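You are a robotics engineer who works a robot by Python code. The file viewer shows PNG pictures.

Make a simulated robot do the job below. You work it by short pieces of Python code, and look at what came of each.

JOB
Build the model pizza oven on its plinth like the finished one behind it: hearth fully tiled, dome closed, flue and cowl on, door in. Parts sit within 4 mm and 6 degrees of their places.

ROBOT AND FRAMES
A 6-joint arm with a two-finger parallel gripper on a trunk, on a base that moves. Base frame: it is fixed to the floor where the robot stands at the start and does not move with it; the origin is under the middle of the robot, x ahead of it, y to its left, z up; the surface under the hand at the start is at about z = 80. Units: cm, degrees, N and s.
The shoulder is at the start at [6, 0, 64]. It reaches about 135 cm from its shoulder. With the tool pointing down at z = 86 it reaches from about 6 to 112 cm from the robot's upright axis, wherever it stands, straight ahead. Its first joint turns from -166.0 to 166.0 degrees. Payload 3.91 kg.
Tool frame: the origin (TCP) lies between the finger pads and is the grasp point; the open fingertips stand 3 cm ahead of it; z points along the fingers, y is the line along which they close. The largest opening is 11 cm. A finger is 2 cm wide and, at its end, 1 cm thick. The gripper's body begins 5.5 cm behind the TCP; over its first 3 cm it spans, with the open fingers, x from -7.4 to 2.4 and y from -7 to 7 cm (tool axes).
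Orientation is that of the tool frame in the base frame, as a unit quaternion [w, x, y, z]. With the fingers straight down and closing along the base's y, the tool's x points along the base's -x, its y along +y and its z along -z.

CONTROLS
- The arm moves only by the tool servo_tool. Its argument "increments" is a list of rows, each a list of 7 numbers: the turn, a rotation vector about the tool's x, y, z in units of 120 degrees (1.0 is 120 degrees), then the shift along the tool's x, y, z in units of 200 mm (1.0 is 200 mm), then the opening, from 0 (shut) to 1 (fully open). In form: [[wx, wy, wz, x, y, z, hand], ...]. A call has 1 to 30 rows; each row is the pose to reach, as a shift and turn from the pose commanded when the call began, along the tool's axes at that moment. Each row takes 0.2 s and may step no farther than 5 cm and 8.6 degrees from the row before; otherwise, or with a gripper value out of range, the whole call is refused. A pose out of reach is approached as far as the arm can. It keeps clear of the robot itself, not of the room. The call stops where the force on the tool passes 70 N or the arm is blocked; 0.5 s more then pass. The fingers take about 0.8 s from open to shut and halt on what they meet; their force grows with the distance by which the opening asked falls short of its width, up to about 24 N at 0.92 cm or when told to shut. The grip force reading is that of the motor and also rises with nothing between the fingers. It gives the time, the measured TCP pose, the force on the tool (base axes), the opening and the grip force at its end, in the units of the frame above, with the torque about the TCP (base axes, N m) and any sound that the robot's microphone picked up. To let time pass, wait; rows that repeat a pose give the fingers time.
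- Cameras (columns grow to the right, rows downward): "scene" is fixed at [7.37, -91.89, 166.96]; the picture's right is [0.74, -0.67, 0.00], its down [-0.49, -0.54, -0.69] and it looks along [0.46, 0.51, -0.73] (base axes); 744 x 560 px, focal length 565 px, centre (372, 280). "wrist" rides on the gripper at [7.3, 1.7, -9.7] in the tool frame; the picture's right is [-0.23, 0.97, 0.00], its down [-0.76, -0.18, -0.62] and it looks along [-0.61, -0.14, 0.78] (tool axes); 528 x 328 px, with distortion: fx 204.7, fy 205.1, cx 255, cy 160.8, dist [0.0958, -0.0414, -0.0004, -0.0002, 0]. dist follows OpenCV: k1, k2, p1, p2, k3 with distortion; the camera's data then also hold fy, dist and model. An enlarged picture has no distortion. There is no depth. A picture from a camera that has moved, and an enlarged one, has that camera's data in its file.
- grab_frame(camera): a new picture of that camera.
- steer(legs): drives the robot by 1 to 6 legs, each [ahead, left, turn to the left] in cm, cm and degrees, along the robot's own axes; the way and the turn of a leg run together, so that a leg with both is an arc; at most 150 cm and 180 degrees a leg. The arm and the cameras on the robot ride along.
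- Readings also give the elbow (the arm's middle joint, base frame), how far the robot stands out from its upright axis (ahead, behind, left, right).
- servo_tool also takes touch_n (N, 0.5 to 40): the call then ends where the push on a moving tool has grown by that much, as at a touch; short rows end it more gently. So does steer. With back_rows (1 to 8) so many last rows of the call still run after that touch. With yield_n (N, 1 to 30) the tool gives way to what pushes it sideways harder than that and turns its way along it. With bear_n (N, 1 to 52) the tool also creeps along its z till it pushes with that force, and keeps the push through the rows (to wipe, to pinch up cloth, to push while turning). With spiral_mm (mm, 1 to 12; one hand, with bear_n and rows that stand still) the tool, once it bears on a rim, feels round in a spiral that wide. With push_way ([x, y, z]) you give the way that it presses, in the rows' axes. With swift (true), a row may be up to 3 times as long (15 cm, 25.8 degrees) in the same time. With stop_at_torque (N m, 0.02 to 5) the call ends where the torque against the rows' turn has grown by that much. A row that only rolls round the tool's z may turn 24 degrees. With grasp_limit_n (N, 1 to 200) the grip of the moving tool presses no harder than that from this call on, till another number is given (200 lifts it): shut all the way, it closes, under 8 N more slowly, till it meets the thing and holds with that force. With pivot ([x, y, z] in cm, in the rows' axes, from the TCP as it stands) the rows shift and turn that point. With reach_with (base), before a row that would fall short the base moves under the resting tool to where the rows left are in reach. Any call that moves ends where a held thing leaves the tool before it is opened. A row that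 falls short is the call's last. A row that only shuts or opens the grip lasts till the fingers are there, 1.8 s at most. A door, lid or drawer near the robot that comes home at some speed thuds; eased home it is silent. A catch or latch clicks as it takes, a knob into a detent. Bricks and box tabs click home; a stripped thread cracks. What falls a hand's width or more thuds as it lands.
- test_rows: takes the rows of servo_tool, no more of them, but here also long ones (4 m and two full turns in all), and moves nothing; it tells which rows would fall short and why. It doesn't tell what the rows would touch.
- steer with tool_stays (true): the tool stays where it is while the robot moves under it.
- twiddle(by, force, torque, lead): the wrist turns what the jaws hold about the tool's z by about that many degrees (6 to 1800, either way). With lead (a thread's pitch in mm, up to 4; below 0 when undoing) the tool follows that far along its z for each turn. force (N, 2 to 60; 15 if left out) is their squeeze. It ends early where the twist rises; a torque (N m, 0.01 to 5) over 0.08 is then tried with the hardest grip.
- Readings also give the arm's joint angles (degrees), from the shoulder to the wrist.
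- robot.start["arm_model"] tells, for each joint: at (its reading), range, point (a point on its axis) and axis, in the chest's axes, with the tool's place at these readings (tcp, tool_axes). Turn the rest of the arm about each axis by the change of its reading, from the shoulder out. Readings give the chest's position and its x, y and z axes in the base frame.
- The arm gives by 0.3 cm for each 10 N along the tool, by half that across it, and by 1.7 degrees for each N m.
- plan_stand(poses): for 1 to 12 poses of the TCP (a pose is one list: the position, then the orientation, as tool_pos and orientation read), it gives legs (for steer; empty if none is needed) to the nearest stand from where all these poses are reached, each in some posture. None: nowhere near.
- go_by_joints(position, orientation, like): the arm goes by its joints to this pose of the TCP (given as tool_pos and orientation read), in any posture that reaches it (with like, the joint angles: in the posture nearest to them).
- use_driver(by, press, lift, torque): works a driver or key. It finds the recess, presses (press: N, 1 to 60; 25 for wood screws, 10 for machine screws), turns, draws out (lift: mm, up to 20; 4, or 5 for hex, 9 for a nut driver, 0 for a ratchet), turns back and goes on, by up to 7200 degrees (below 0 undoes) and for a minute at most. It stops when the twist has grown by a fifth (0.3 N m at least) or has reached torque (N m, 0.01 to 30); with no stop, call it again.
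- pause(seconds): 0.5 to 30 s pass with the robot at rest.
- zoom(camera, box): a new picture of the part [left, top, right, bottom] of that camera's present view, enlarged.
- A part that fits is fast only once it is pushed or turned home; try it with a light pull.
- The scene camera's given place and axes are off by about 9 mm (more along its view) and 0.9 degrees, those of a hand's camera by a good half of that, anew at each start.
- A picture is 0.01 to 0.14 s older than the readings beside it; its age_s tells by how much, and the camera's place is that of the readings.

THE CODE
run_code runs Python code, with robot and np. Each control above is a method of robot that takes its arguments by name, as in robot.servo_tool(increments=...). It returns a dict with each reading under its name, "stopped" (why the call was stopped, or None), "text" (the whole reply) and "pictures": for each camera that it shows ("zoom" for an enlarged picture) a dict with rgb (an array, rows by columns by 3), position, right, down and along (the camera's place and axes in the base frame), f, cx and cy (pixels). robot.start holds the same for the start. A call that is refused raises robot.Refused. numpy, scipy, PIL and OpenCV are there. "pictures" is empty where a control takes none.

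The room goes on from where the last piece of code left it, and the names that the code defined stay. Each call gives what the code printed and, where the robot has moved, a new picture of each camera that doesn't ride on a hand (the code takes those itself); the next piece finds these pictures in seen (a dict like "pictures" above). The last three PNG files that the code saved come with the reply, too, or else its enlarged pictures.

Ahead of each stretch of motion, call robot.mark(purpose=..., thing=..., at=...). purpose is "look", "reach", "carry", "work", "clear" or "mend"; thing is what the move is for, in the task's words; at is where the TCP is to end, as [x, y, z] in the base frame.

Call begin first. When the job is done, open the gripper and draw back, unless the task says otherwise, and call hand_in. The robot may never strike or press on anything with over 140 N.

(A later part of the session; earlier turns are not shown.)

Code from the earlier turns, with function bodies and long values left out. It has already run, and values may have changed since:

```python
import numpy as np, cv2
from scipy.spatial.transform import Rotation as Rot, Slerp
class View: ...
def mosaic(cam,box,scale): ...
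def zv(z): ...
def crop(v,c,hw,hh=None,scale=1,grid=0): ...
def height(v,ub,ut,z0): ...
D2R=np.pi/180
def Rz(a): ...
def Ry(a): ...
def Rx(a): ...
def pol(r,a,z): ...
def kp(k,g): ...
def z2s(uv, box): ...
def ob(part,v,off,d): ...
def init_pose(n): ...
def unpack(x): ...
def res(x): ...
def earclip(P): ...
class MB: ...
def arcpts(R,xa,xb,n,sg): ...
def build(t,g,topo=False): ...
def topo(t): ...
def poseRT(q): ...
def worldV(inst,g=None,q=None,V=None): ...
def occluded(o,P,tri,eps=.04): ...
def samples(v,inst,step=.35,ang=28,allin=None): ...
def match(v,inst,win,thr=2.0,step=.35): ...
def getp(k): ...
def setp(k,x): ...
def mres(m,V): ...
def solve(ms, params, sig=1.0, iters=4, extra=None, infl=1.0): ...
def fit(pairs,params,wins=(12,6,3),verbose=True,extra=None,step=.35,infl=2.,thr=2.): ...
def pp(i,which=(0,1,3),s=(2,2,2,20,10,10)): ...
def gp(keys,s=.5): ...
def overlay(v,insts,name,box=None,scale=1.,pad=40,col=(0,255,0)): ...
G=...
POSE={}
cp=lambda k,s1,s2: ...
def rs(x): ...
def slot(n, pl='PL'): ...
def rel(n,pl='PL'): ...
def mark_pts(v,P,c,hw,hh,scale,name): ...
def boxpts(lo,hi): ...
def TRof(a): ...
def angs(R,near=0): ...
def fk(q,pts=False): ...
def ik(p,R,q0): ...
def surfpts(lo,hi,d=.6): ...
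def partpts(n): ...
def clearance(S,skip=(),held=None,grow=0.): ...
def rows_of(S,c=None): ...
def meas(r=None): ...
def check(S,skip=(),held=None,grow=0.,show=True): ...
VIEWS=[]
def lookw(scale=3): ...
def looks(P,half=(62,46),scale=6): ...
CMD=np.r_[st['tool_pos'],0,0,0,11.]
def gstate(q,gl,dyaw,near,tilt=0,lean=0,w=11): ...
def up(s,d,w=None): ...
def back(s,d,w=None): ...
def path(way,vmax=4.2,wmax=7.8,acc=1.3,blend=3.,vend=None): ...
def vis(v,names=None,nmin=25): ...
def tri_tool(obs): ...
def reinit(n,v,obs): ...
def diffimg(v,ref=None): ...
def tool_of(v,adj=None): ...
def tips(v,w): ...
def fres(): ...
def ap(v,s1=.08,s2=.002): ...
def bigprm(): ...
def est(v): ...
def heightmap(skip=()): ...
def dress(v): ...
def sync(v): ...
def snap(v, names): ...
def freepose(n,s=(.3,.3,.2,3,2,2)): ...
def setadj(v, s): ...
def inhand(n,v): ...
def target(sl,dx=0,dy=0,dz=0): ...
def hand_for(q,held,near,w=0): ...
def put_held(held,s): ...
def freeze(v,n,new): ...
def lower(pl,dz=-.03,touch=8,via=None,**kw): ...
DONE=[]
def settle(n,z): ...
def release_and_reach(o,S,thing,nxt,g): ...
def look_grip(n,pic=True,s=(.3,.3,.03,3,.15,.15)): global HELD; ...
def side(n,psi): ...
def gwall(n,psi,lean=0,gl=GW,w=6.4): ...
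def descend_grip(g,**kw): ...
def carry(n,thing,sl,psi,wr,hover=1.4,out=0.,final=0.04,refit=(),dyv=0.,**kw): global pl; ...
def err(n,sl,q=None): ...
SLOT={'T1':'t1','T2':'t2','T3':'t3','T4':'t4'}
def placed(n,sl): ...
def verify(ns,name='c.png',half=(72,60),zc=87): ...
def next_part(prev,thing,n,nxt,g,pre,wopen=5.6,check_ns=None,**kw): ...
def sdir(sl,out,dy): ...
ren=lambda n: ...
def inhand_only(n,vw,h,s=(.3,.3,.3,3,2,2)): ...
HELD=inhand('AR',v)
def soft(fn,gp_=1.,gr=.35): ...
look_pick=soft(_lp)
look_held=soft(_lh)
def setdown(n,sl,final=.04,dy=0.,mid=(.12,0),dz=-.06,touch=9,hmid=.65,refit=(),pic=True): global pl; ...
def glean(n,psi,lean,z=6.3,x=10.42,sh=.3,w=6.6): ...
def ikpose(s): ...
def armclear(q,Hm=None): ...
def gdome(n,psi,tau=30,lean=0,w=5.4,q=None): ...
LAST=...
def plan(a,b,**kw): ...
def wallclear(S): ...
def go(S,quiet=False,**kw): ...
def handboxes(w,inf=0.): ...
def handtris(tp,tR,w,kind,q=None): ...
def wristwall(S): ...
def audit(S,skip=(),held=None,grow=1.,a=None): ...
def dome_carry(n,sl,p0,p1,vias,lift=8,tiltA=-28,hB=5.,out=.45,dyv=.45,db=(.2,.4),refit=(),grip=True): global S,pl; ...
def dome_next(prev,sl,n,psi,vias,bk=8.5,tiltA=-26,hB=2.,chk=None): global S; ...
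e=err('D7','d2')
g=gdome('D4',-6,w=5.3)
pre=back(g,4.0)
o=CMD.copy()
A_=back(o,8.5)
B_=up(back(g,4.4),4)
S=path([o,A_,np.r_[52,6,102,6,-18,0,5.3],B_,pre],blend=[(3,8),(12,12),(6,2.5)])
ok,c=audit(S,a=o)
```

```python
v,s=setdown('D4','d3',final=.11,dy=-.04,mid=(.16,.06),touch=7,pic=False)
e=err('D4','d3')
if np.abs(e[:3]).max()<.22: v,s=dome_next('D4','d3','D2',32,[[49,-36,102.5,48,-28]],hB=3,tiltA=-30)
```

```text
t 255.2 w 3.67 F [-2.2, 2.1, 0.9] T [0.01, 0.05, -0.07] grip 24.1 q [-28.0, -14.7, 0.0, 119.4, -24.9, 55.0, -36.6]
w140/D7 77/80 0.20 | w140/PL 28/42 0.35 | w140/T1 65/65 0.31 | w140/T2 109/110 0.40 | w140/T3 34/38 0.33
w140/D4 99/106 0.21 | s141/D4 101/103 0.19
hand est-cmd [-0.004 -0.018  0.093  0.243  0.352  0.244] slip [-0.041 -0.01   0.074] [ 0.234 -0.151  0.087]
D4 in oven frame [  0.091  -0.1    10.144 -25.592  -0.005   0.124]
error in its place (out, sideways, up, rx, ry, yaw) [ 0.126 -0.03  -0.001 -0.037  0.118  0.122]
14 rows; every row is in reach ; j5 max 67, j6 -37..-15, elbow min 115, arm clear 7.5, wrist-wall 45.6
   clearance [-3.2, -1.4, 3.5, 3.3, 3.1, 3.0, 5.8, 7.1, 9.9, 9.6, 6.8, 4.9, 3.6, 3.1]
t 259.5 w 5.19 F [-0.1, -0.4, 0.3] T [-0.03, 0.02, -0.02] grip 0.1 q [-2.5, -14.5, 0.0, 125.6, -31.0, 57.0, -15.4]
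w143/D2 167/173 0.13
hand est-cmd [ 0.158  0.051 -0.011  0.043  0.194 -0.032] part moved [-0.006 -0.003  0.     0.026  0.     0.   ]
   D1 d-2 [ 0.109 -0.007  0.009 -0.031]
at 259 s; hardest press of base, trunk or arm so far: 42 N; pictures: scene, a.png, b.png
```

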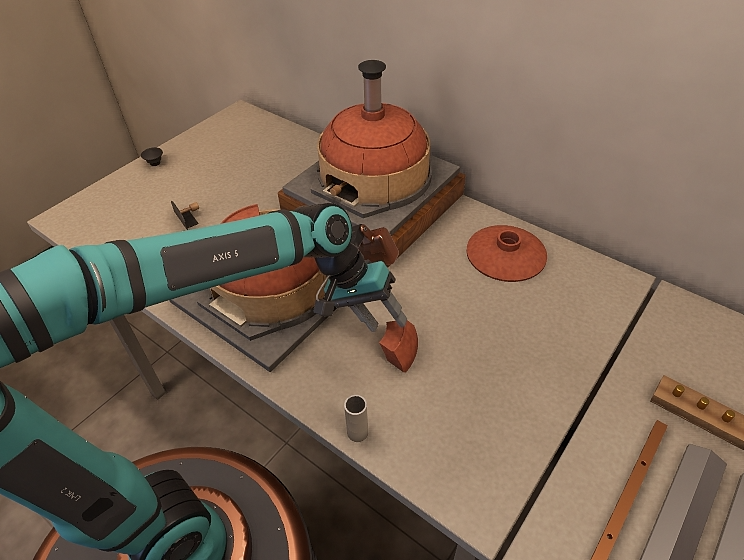

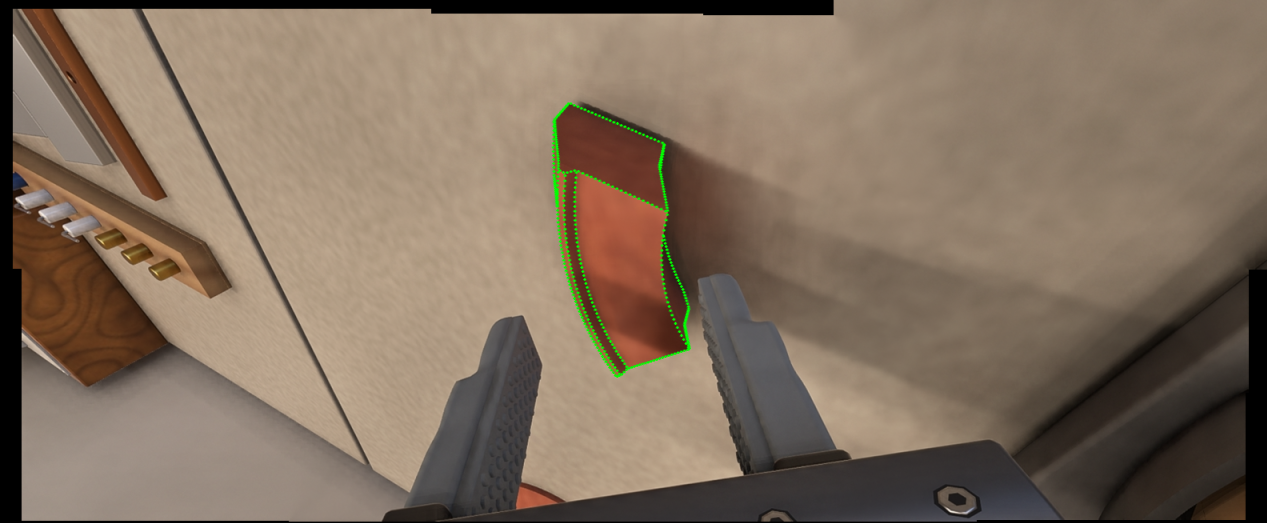

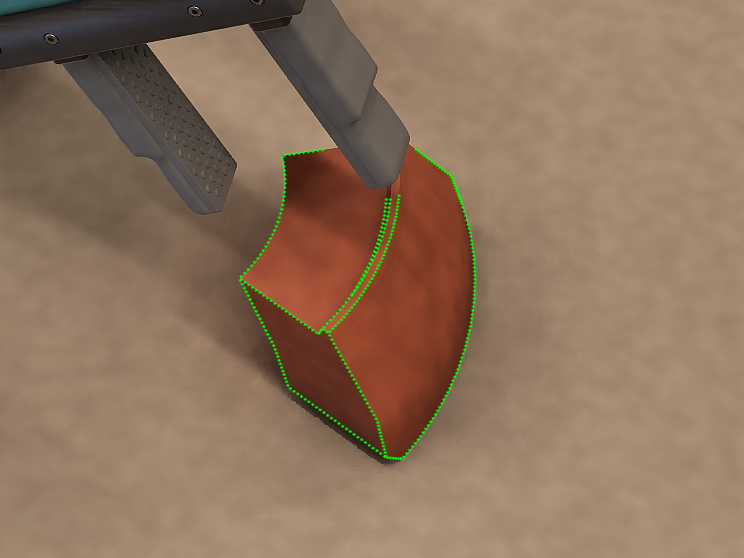

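```python
v,s=dome_carry('D2','d-3',32,126,[[54,-27,104.5,85,-30]],lift=14,tiltA=-30,hB=6.5,out=1.5,dyv=0,db=(.4,0),refit=['D4','D1'])
print(err('D4','d3'),err('D1','d-2'))
```

```text
t 262.0 w 3.68 F [-0.5, 0.8, -0.6] T [0.0, -0.07, 0.03] grip 24.1 q [0.4, -12.0, 0.0, 128.1, -32.6, 51.4, -14.9]
w145/D2 135/136 0.15
hand est-cmd [-0.005  0.002 -0.01   0.01   0.002  0.014] part moved [ 0.082 -0.058  0.053  0.361  0.481  0.332] origin in hand [-0.044  8.696  0.795]
21 rows; every row is in reach ; j5 max 63, j6 -106..-15, elbow min 110, arm clear 6.0, wrist-wall 43.0
   clearance [0.7, 2.8, 6.1, 10.3, 13.6, 15.2, 11.8, 8.3, 8.6, 8.9, 4.0, 3.8, 3.9, 3.8, 3.6, 3.4, 2.6, 1.8, -1.4, -2.6, -2.9]
not moving
[ 0.126 -0.03   0.     0.     0.     0.122] [ 0.109 -0.007  0.009  0.     0.    -0.031]
at 262 s; hardest press of base, trunk or arm so far: 42 N; pictures: scene, 1300_zoom.png, 1301_zoom.png, 1302_zoom.png
```

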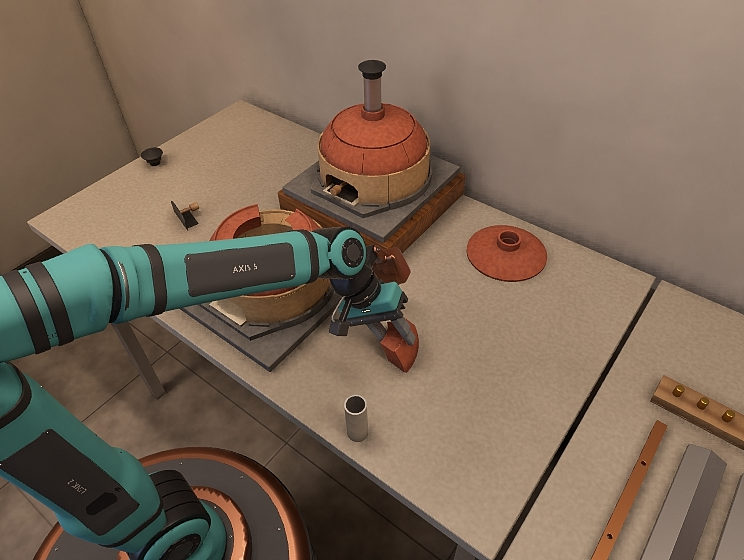

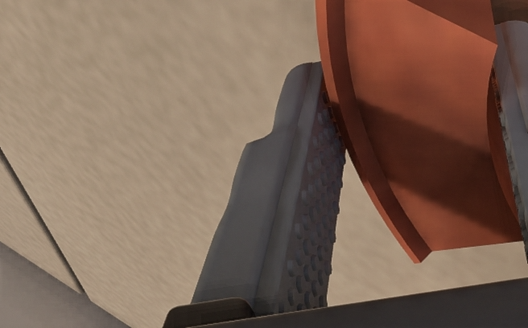

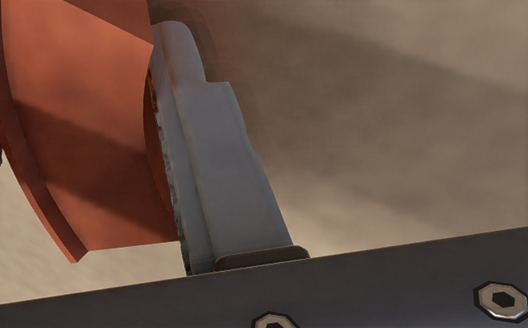

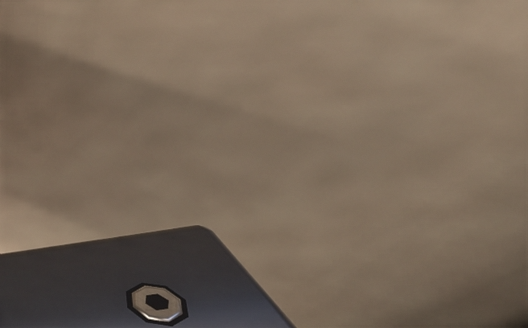

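```python
v,s=dome_carry('D2','d-3',32,126,[[54,-28,105,85,-30]],lift=14,tiltA=-30,hB=7.8,out=1.7,dyv=0,db=(.42,0),refit=['D4','D1'],grip=False)
print(err('D4','d3'),err('D1','d-2'))
```

```text
22 rows; every row is in reach ; j5 max 63, j6 -106..-15, elbow min 109, arm clear 6.0, wrist-wall 42.3
   clearance [0.7, 2.7, 5.8, 9.8, 13.3, 15.1, 12.7, 9.2, 8.8, 9.5, 6.5, 4.8, 4.6, 4.7, 4.7, 4.9, 4.4, 5.7, 3.8, -1.3, -2.5, -2.9]
t 266.9 w 3.68 F [-0.8, 0.6, -3.4] T [-0.04, 0.02, 0.0] grip 23.8 q [-25.1, -14.3, 0.0, 117.3, 7.5, 47.4, -105.1]
w146/D4 68/69 0.15 | w146/PL 32/37 0.62 | w146/T1 36/36 0.39 | w146/T2 82/82 0.18 | w146/T3 64/65 0.39 | w146/W2 40/48 0.47 | w146/W5 33/38 1.14 | s147/D4 147/151 0.12 | s147/D1 100/108 0.15
w146/D2 126/129 0.15 | s147/D2 30/30 0.24
hand est-cmd [-0.008 -0.022  0.007  0.192  0.449  0.331] slip [-0.001  0.002  0.017] [0.115 0.046 0.009]
D2 in oven frame [ 1.503  0.678 11.872 25.708 -0.455  0.081]
   D4 [  0.092  -0.085  10.125 -25.676]
   D1 [ 0.017  0.103 10.134 77.085]
[ 1.648 -0.042  1.69  -0.319  0.335 -0.006]
[ 0.12  -0.031  0.     0.     0.     0.039] [ 0.104 -0.003  0.009  0.     0.    -0.058]
at 267 s; hardest press of base, trunk or arm so far: 42 N; pictures: scene, a.png, b.png
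```

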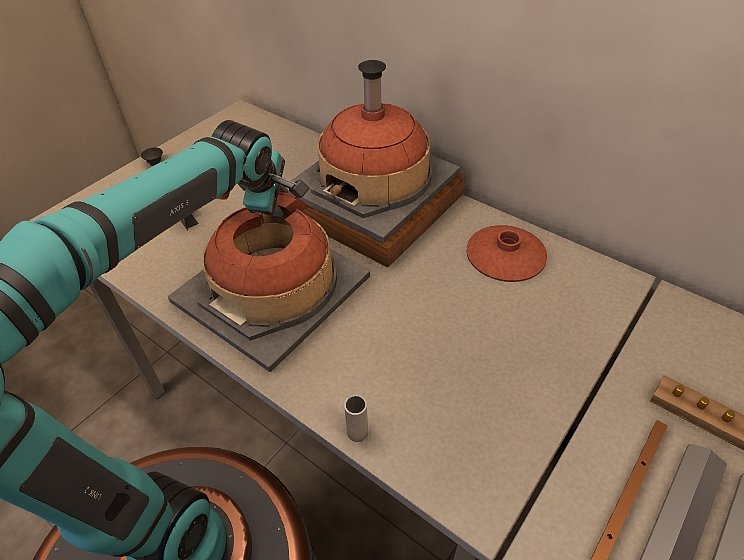

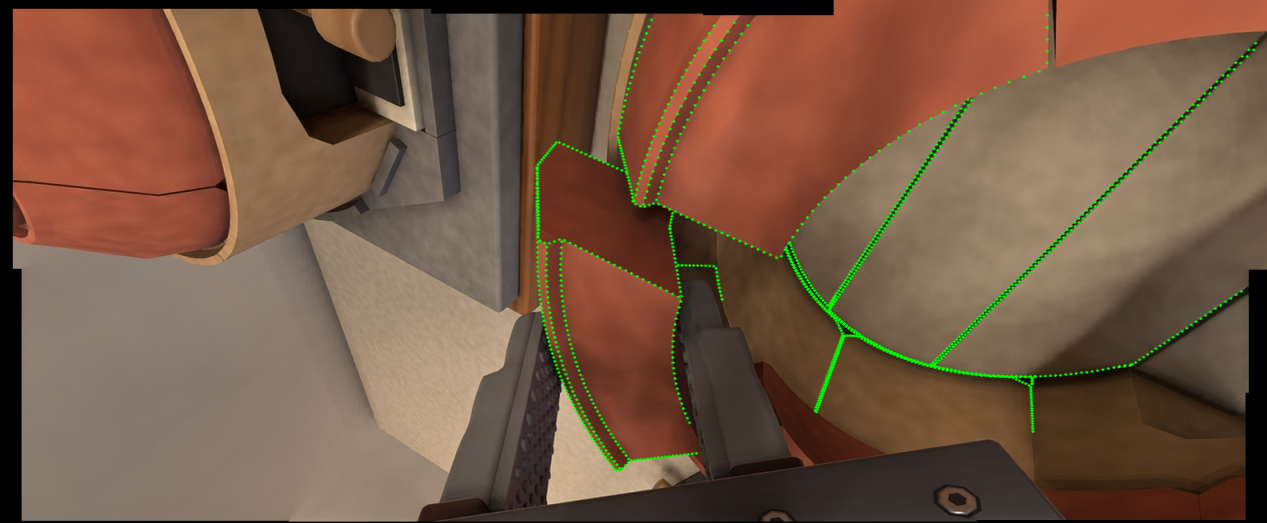

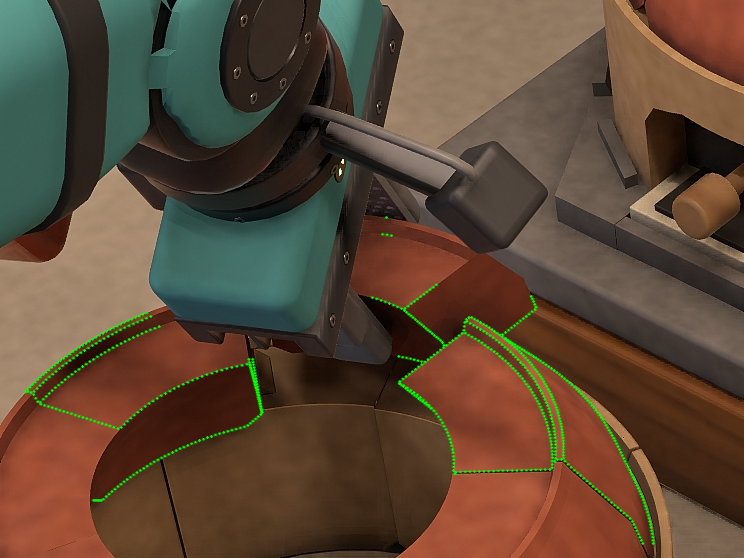

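```python
v,s=setdown('D2','d-3',final=.08,dy=-.015,mid=(.17,0),hmid=.8,touch=7)
```

```text
t 268.9 w 3.68 F [0.8, 2.0, 2.6] T [0.08, -0.06, 0.0] grip 23.6 q [-24.6, -15.9, 0.0, 120.4, 8.4, 45.4, -106.1]
w148/D4 80/81 0.14 | w148/PL 32/40 0.63 | w148/T1 42/42 0.24 | w148/T2 84/106 0.32 | w148/T3 68/69 0.27
w148/D2 87/90 0.10 | s149/D2 32/32 0.08
hand est-cmd [-0.135 -0.008  0.05  -0.098 -0.101  0.228] slip [ 0.007 -0.    -0.001] [ 0.003 -0.091 -0.04 ]
D2 in oven frame [-0.048  0.044 10.103 25.581 -0.051 -0.165]
error in its place (out, sideways, up, rx, ry, yaw) [-0.025  0.038 -0.005 -0.139 -0.103 -0.133]
at 269 s; hardest press of base, trunk or arm so far: 42 N; pictures: scene, a.png, b.png
```

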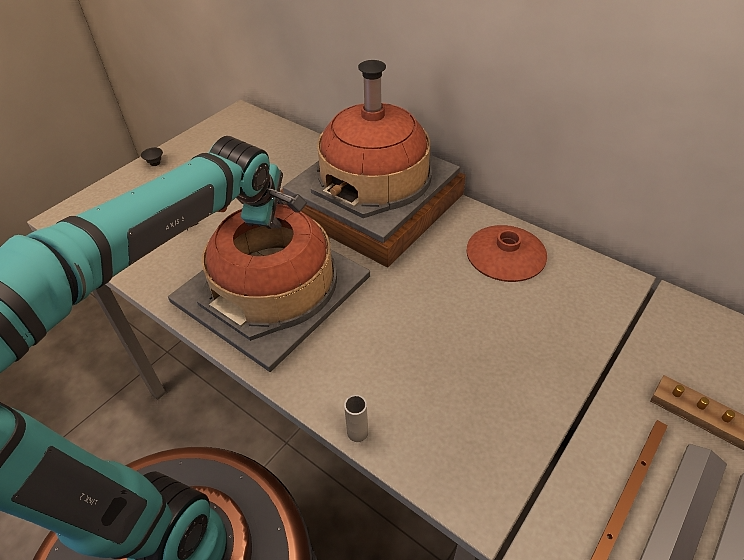

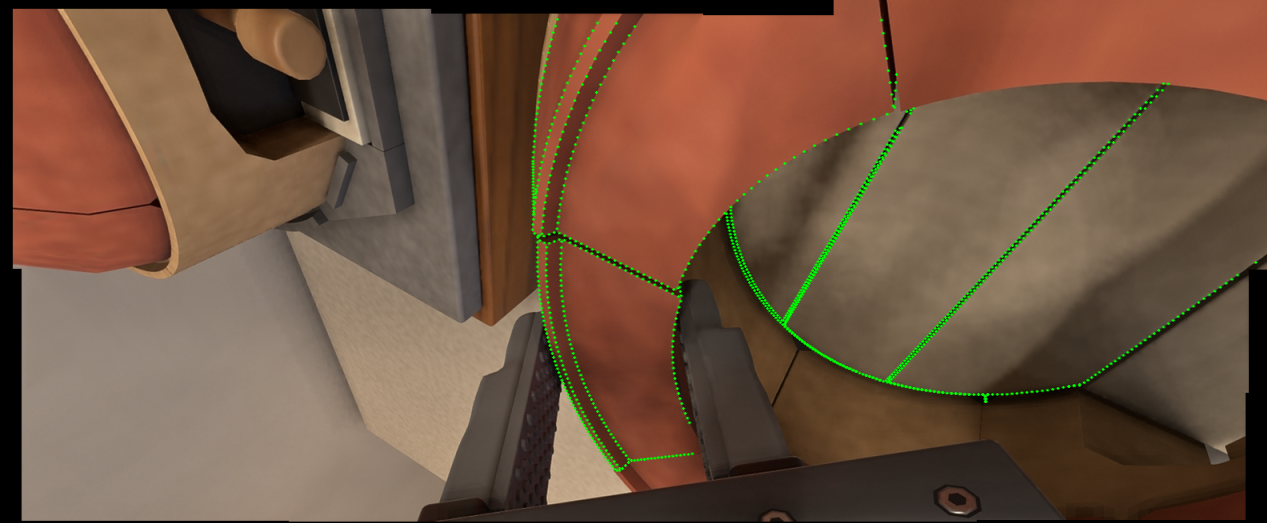

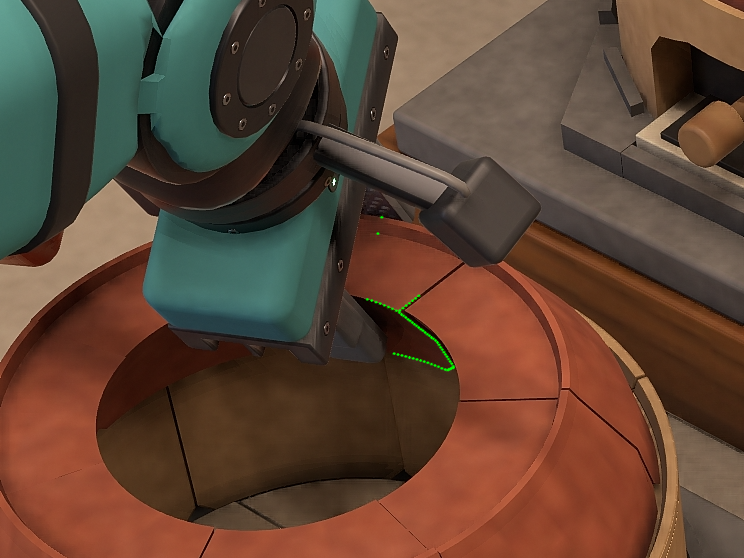

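```python
placed('D2','d-3')
g=np.r_[POSE['CAP'][:2],G['zt']+6.1,101,0,0,7.2]; pre=up(g,3.2); o=CMD.copy(); o[6]=5.1
A_=back(o,8); A_[4]=-28
S=path([o,A_,np.r_[68,-36,101,110,-10,0,6.4],up(g,9),pre],blend=[(3,8),(14,14),(9,4)])
ok,c=audit(S,a=o); print(wallclear(np.r_[S,[g]]),armclear(ikpose(g)[0]),clearance([g]))
if ok and c[2:-3].min()>2:
    r=release_and_reach(o,S,'dome piece','dome cap',g)
    v,s=look_pick('CAP'); verify([k for k in DONE if k[0]=='D'],name='c.png',zc=90);
```

```text
19 rows; every row is in reach ; j5 max 83, j6 -111..-106, elbow min 71, arm clear 6.8, wrist-wall 5.4
   clearance [-3.1, -1.2, 3.8, 2.8, 2.6, 2.9, 8.4, 8.4, 10.5, 15.2, 14.6, 13.8, 12.6, 9.5, 7.8, 5.7, 3.7, 2.3, 1.7]
6.1381507122003764 6.641403497190508 [[ 6.616  0.316 99.   ]]
t 274.3 w 7.2 F [-0.3, -0.4, -0.3] T [0.0, 0.01, 0.0] grip 0.2 q [4.5, 25.8, 0.0, 74.3, 0.2, 79.5, -106.1]
w151/CAP 233/279 0.21
hand est-cmd [-0.118  0.053 -0.064 -0.003 -0.023 -0.092] part moved [-0.001 -0.     0.     0.     0.     0.   ]
at 274 s; hardest press of base, trunk or arm so far: 42 N; pictures: scene, a.png, b.png
```

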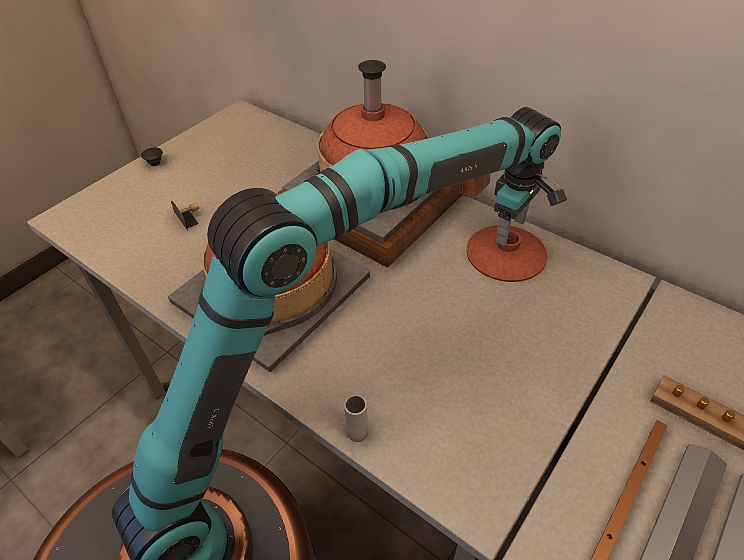

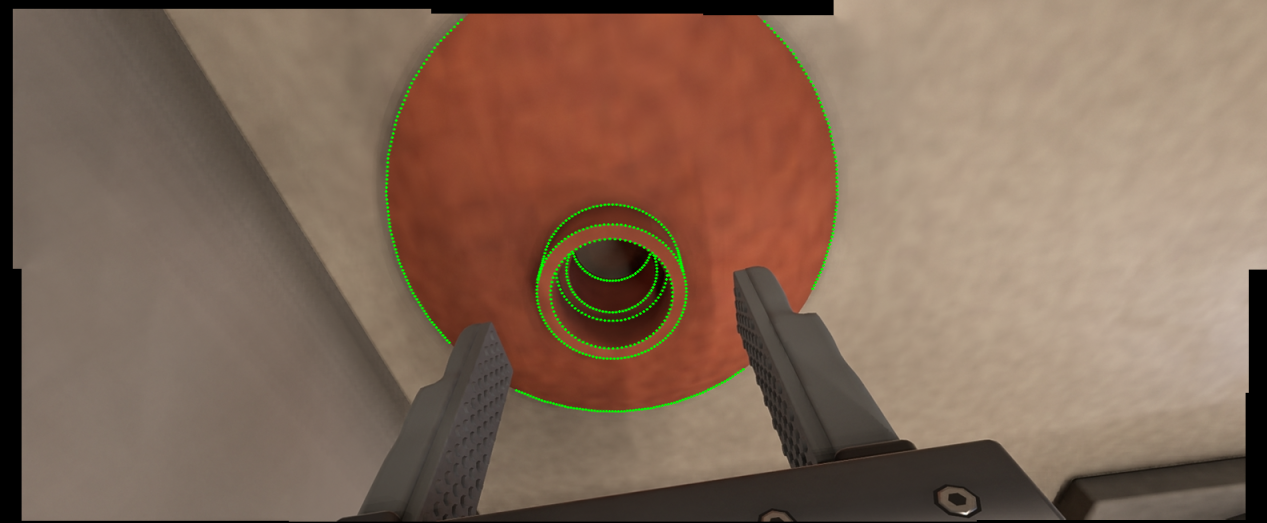

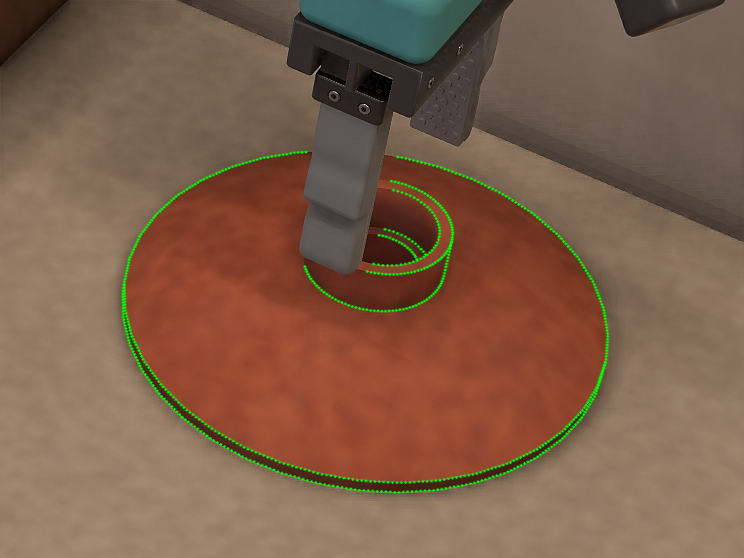

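```python
def round_hand(n,sl,dz=0.,psi=None,dxy=(0,0),w=0):
    q=slot(sl); q[:2]+=dxy; q[2]+=dz; q[3]=0; h=hand_for(q,HELD,0); psi=CMD[3] if psi is None else psi
    q[3]=psi-h[3]; return hand_for(q,HELD,psi,w)
g=np.r_[POSE['CAP'][:2],G['zt']+6.08,101,0,0,7.2]
r=descend_grip(g); v=look_grip('CAP',pic=False,s=(.3,.3,.03,.01,.15,.15))
pl=round_hand('CAP','cap'); pre=up(pl,1.8)
A_=up(CMD,11); A_[0]-=1
S=path([CMD,A_,np.r_[63,-37,105.5,101,0,0,0],up(pl,5.5),pre],blend=[(5,10),(14,14),(9,3)],vend=.6)
ok,c=audit(S,skip=['CAP'],held=HELD)
if ok and c[1:-3].min()>2 and 4.6<LAST['width']<5.2:
    robot.mark(purpose='carry',thing='dome cap',at=pl[:3].round(1).tolist())
    r=go(S); v,s=look_held('CAP',half=(70,56),s=(.3,.3,.2,.01,2,2),refit=[k for k in DONE if k[0]=='D'],cen=POSE['PL'][:3]+[0,0,94])
    for k in DONE:
        if k[0]=='D': print(k,err(k,SLOT[k]))
```

```text
t 276.6 w 4.96 F [1.7, 0.2, -0.6] T [0.0, 0.13, -0.01] grip 24.0 q [4.6, 26.4, 0.0, 76.7, 0.2, 76.6, -106.2]
w153/CAP 225/255 0.23
hand est-cmd [-0.01   0.008 -0.011 -0.001  0.049 -0.076] part moved [-0.028  0.079  0.005 -0.    -0.073 -0.049] origin in hand [-0.065 -0.001  6.064]
20 rows; every row is in reach ; j5 max 89, j6 -106..-77, elbow min 71, arm clear 6.7, wrist-wall 5.5
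   clearance [0.8, 2.9, 6.3, 9.9, 12.3, 14.0, 15.3, 16.6, 9.6, 10.4, 8.4, 4.5, 4.7, 4.8, 4.8, 4.5, 3.9, 2.8, 1.8, 1.4]
t 281.2 w 4.96 F [1.3, -0.2, -8.3] T [0.0, 0.02, 0.01] grip 24.8 q [-25.1, -13.3, 0.0, 107.9, 0.1, 85.2, -76.5]
w154/AR 29/53 1.04 | w154/D4 48/53 0.29 | s155/D6 67/76 0.17 | s155/D3 90/109 0.12 | s155/D5 82/89 0.29 | s155/D7 99/100 0.14 | s155/D4 82/90 0.20
w154/CAP 105/255 1.31 | s155/CAP 239/314 0.67
hand est-cmd [ 0.029 -0.034  0.09   0.411  0.092  0.253] slip [ 0.088 -0.031  0.085] [-0.152 -1.078 -0.002]
CAP in oven frame [ 0.045 -0.153 16.39  -8.334  0.76   0.402]
   D6 [  0.032   0.097  10.124 128.607]
   D3 [   0.03     0.111   10.13  -179.969]
   D5 [   0.022    0.018   10.123 -128.66 ]
   D7 [  0.042  -0.093  10.125 -77.422]
   D4 [  0.088  -0.092  10.125 -25.686]
D1 [ 0.104 -0.003  0.009  0.     0.    -0.058]
D6 [ 0.055 -0.08  -0.001  0.     0.     0.035]
D3 [-0.03  -0.106  0.005  0.     0.     0.031]
D5 [-0.028 -0.009 -0.003  0.     0.    -0.088]
D7 [ 0.1   -0.027 -0.     0.     0.    -0.279]
D4 [ 0.12  -0.04   0.     0.     0.     0.029]
D2 [-0.025  0.038  0.     0.     0.    -0.133]
at 281 s; hardest press of base, trunk or arm so far: 42 N; pictures: scene, a.png, b.png
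```

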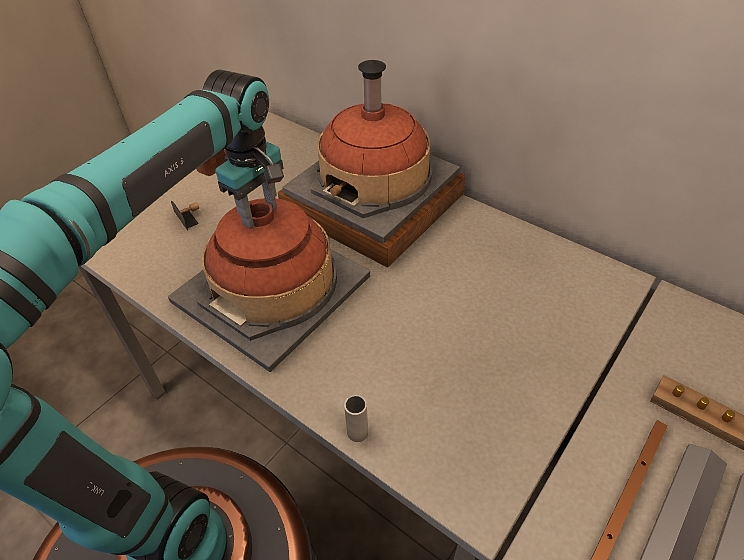

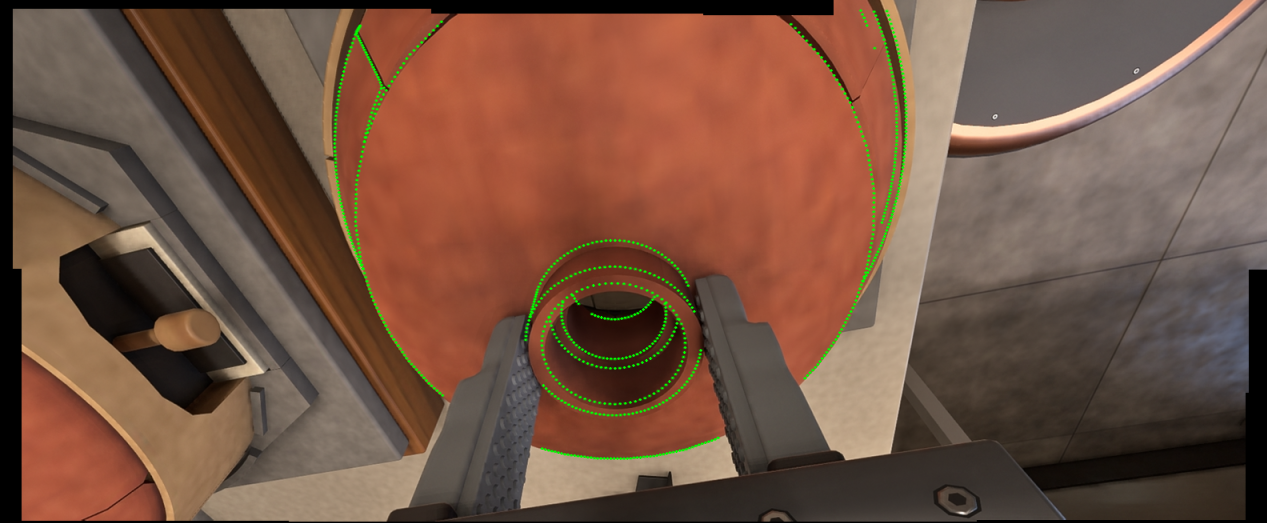

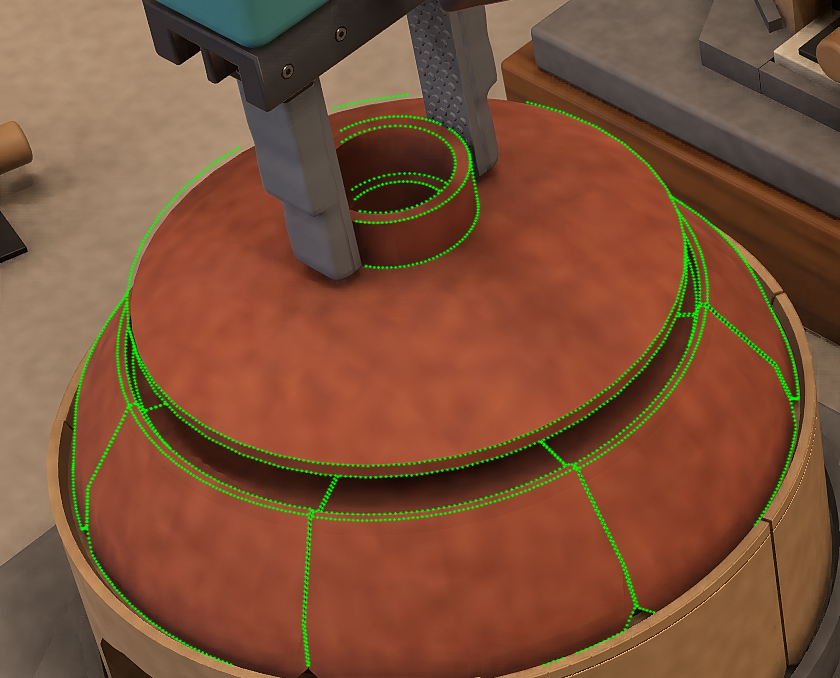

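```python
vg=VIEWS[153]
def tied_fit(n,v,sc,h,refs,wins=(14,8,5,3),spos=.3,srot=.006):
    # the part rides with the hand (in-hand pose h); solve for the hand from both cameras
    def ex():
        tp,tR=tool_of(v); R,p=poseRT(POSE[n]); return np.r_[(tR.T@(p+[0,0,G['zt']]-tp)-h[2])/.01,Rot.from_matrix(tR.T@R@h[1].T).as_rotvec()/.001]
    put_held(h,est(v))
    fit([(v,k) for k in refs]+[(v,n),(sc,n)],[(('a',v,i),None,spos if i<3 else srot) for i in range(6)]+freepose(n,(1,1,1,5,5,5)),wins=wins,extra=ex)
h0=('CAP',HELD[1],HELD[2]); POSE['CAP']=np.r_[87.3,-44.0,0,POSE['CAP'][3],0,0]
ins=vg.insts; vg.insts=['CAP']; p_=est(vg); POSE['CAP'][:2]=p_[:2]
fit([(vg,'CAP')],freepose('CAP',(.3,.3,.03,.01,.1,.1)),wins=(8,4,3)); hg=inhand('CAP',vg); vg.insts=ins
h1=inhand_only('CAP',vg,hg,(.3,.3,.3,.01,2,2)); h2=inhand_only('CAP',v,hg,(.3,.3,.3,.01,2,2))
print(hg[2],h1[2],h2[2],Rot.from_matrix(h2[1]@h1[1].T).as_rotvec()/D2R)
HELD=('CAP',h2[1]@h1[1].T@hg[1],hg[2]+h2[2]-h1[2])
setadj(v,v.cmd); put_held(HELD,est(v))
refs=[k for k in vis(v,nmin=12) if k!='CAP' and (k in DONE or k in('PL','mPL','march','mt4'))]; print(refs)
tied_fit('CAP',v,s,HELD,refs); print(rel('CAP'),est(v)-v.cmd[:6])
overlay(v,refs+['CAP'],'a.png',box=[0,0,1584,654],scale=.8); overlay(s,['CAP'],'b.png',box=[0,0,*s.img.shape[1::-1]])
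```

```text
w153/CAP 227/255 0.23
w153/CAP 226/255 0.22
w154/CAP 206/254 0.21
[-0.066 -0.001  6.064] [-0.065 -0.001  6.064] [-0.062 -0.005  6.062] [0.037 0.05  0.   ]
['AR', 'D3', 'D4', 'D5', 'D7', 'W1', 'W3', 'mPL', 'mt4', 'march']
w154/AR 52/53 0.22 | w154/D3 41/48 0.83 | w154/D4 43/43 0.29 | w154/D5 15/27 1.07 | w154/D7 19/21 0.58 | w154/W1 12/16 1.18 | w154/W3 31/31 0.43 | w154/mPL 260/305 0.51 | w154/mt4 43/43 0.09 | w154/march 109/133 0.35 | w154/CAP 213/262 0.23 | s155/CAP 299/306 0.19
[ 0.202 -0.054 16.156 -8.386 -0.103 -0.041] [ 0.203 -0.006 -0.231 -0.055  0.013  0.076]
at 281 s; hardest press of base, trunk or arm so far: 42 N; pictures: a.png, b.png
```

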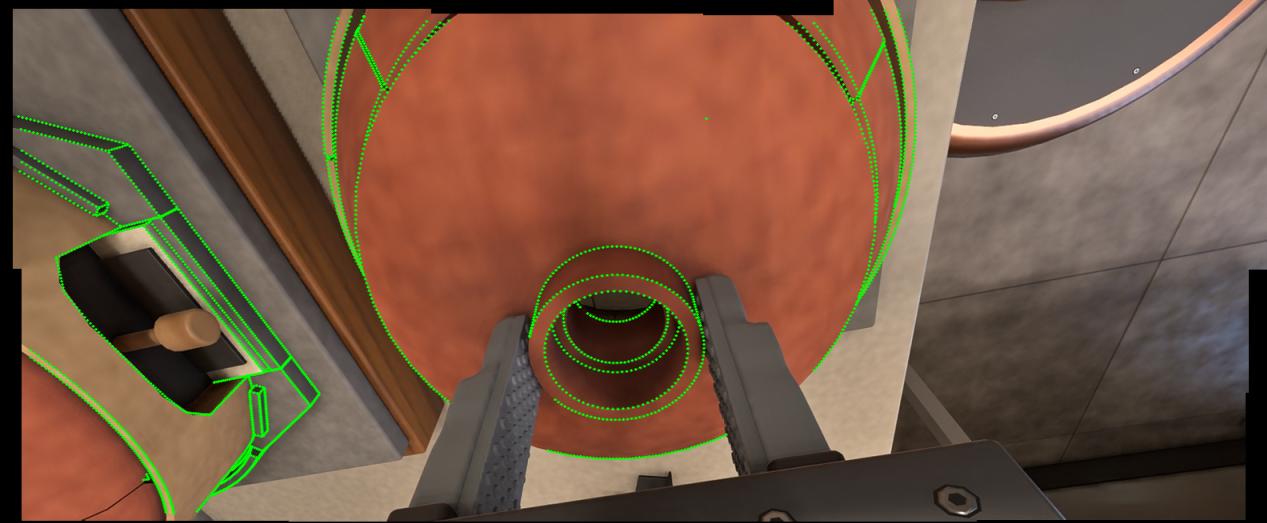

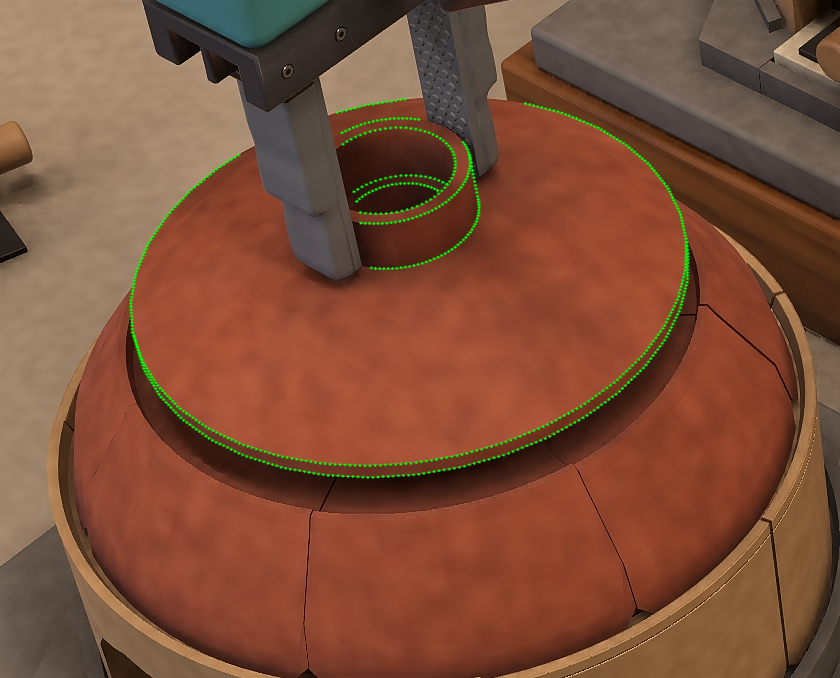

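```python
import inspect
print('CMD',CMD, 'est',est(v), 'vcmd', v.cmd)
print('HELD',HELD)
print(rel('CAP'))
```

```text
CMD [ 44.277 -17.677 102.625 101.144   0.115  -0.068   0.   ] est [ 44.451 -17.649 102.305 100.945   0.096  -0.081] vcmd [ 44.248 -17.643 102.536 101.      0.083  -0.157   0.   ]
HELD ('CAP', array([[ 0.153, -0.988, -0.003],
       [-0.988, -0.153,  0.002],
       [-0.003,  0.003, -1.   ]]), array([-0.063, -0.005,  6.063]))
[ 0.202 -0.054 16.156 -8.386 -0.103 -0.041]
at 281 s; hardest press of base, trunk or arm so far: 42 N; pictures: none, as the robot has not moved
```

```python
CMD[:3]=est(v)[:3]; CMD[3:6]=v.cmd[3:6]
pl=round_hand('CAP','cap')
print(CMD, pl)
robot.mark(purpose='carry',thing='dome cap',at=pl[:3].round(1).tolist())
r=lower(pl,dz=-.06,touch=12)
print(r['text'])
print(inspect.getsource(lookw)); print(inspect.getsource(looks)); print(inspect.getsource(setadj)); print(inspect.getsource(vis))
```

```text
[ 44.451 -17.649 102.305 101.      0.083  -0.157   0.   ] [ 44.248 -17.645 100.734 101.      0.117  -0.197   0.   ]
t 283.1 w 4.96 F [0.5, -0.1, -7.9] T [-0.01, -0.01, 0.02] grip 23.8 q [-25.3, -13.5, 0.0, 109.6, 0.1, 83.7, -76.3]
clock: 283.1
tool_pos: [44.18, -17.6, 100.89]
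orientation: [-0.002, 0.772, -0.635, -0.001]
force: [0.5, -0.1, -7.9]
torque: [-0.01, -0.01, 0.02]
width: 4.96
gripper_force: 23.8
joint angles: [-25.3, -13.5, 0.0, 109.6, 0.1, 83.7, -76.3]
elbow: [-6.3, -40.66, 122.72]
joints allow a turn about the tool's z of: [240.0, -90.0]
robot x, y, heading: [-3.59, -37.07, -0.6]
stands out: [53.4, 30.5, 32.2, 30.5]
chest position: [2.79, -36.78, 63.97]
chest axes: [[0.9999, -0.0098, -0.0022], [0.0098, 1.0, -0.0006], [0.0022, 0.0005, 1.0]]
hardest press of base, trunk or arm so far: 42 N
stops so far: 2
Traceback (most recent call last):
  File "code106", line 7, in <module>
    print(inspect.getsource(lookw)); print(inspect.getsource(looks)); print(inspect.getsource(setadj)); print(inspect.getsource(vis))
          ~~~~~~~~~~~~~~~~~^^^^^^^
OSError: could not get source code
at 283 s; hardest press of base, trunk or arm so far: 42 N; pictures: scene
```

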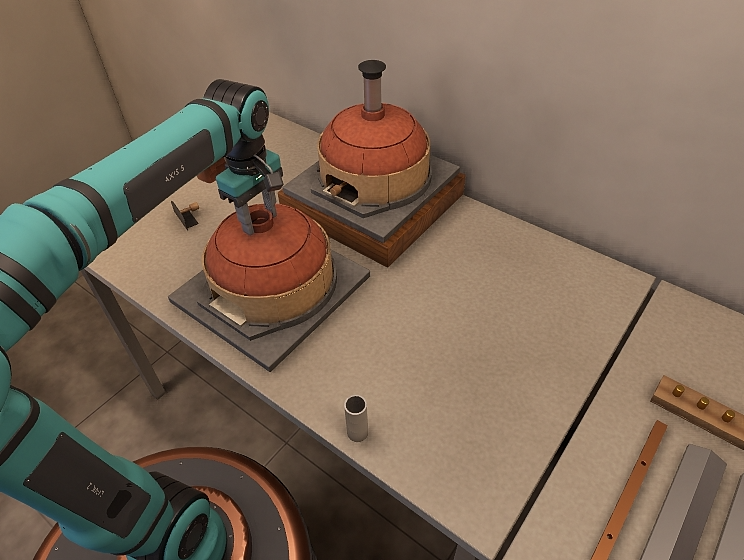

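```python
v=lookw(3); setadj(v,CMD); s=looks(POSE['CAP'][:3]+[0,0,G['zt']],(62,46))
refs=[k for k in vis(v) if k[0]!='m' and k!='CAP']; print(refs)
tied_fit('CAP',v,s,HELD,refs)
print(rel('CAP'), est(v)-v.cmd[:6], G['pz']+G['hw']+G['hd'])
overlay(v,refs+['CAP'],'a.png',box=[0,0,1584,984],scale=.8)
overlay(s,['CAP']+[k for k in DONE if k[0]=='D'],'b.png')
```

```text
['AR', 'D3', 'D4', 'D5']
w156/AR 48/52 1.07 | w156/D3 86/90 0.56 | w156/D4 108/110 0.16 | w156/D5 31/32 0.32 | w156/CAP 208/255 0.24 | s157/CAP 261/278 0.18
[-0.06   0.053 14.669 -8.266 -0.091  0.02 ] [-0.061  0.053  0.14   0.066  0.051  0.109] 14.58549030852952
at 283 s; hardest press of base, trunk or arm so far: 42 N; pictures: a.png, b.png
```

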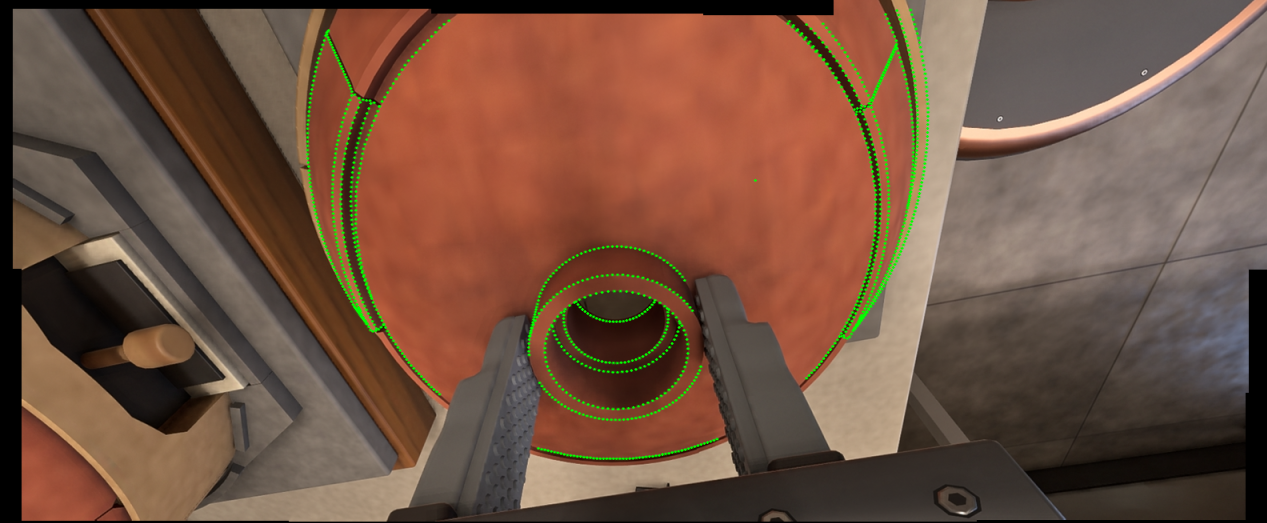

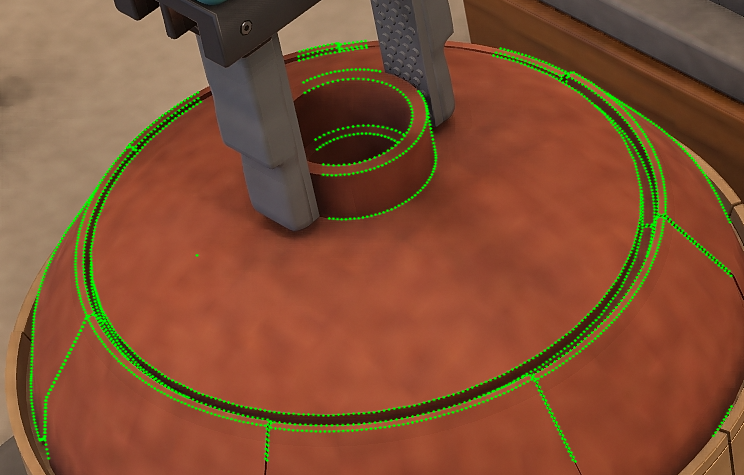

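```python
a=CMD.copy()
S=np.array([up(a,-d) for d in (.08,.16,.24,.32)])
r=go(S,touch_n=5)
print(r['stopped'], r['force'], r['torque'], r['tool_pos'], CMD)
```

```text
STOPPED clock: 284.6
tool_pos: [44.22, -17.65, 100.78]
orientation: [-0.002, 0.772, -0.636, -0.001]
force: [0.3, -0.3, -6.3]
torque: [0.03, -0.14, -0.01]
width: 4.96
gripper_force: 24.5
joint angles: [-25.2, -13.5, 0.0, 109.7, 0.2, 83.6, -76.4]
elbow: [-5.94, -40.81, 122.72]
joints allow a turn about the tool's z of: [240.0, -90.0]
robot x, y, heading: [-3.59, -37.07, -0.6]
stands out: [53.5, 30.5, 32.1, 30.5]
chest position: [2.78, -36.78, 63.97]
chest axes: [[0.9999, -0.0098, -0.002], [0.0098, 1.0, -0.0005], [0.002, 0.0005, 1.0]]
hardest press of base, trunk or arm so far: 42 N
stops so far: 2
stopped in row 4: the force on the tool changed by as much as was asked; the commanded pose now lies on the row's line, as far along as the tool got
stopped in row 4: the force on the tool changed by as much as was asked; the commanded pose now lies on the row's line, as far along as the tool got [0.3, -0.3, -6.3] [0.03, -0.14, -0.01] [44.22, -17.65, 100.78] [ 44.22  -17.65  100.78  101.034  -0.104  -0.234   0.   ]
at 285 s; hardest press of base, trunk or arm so far: 42 N; pictures: scene
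```

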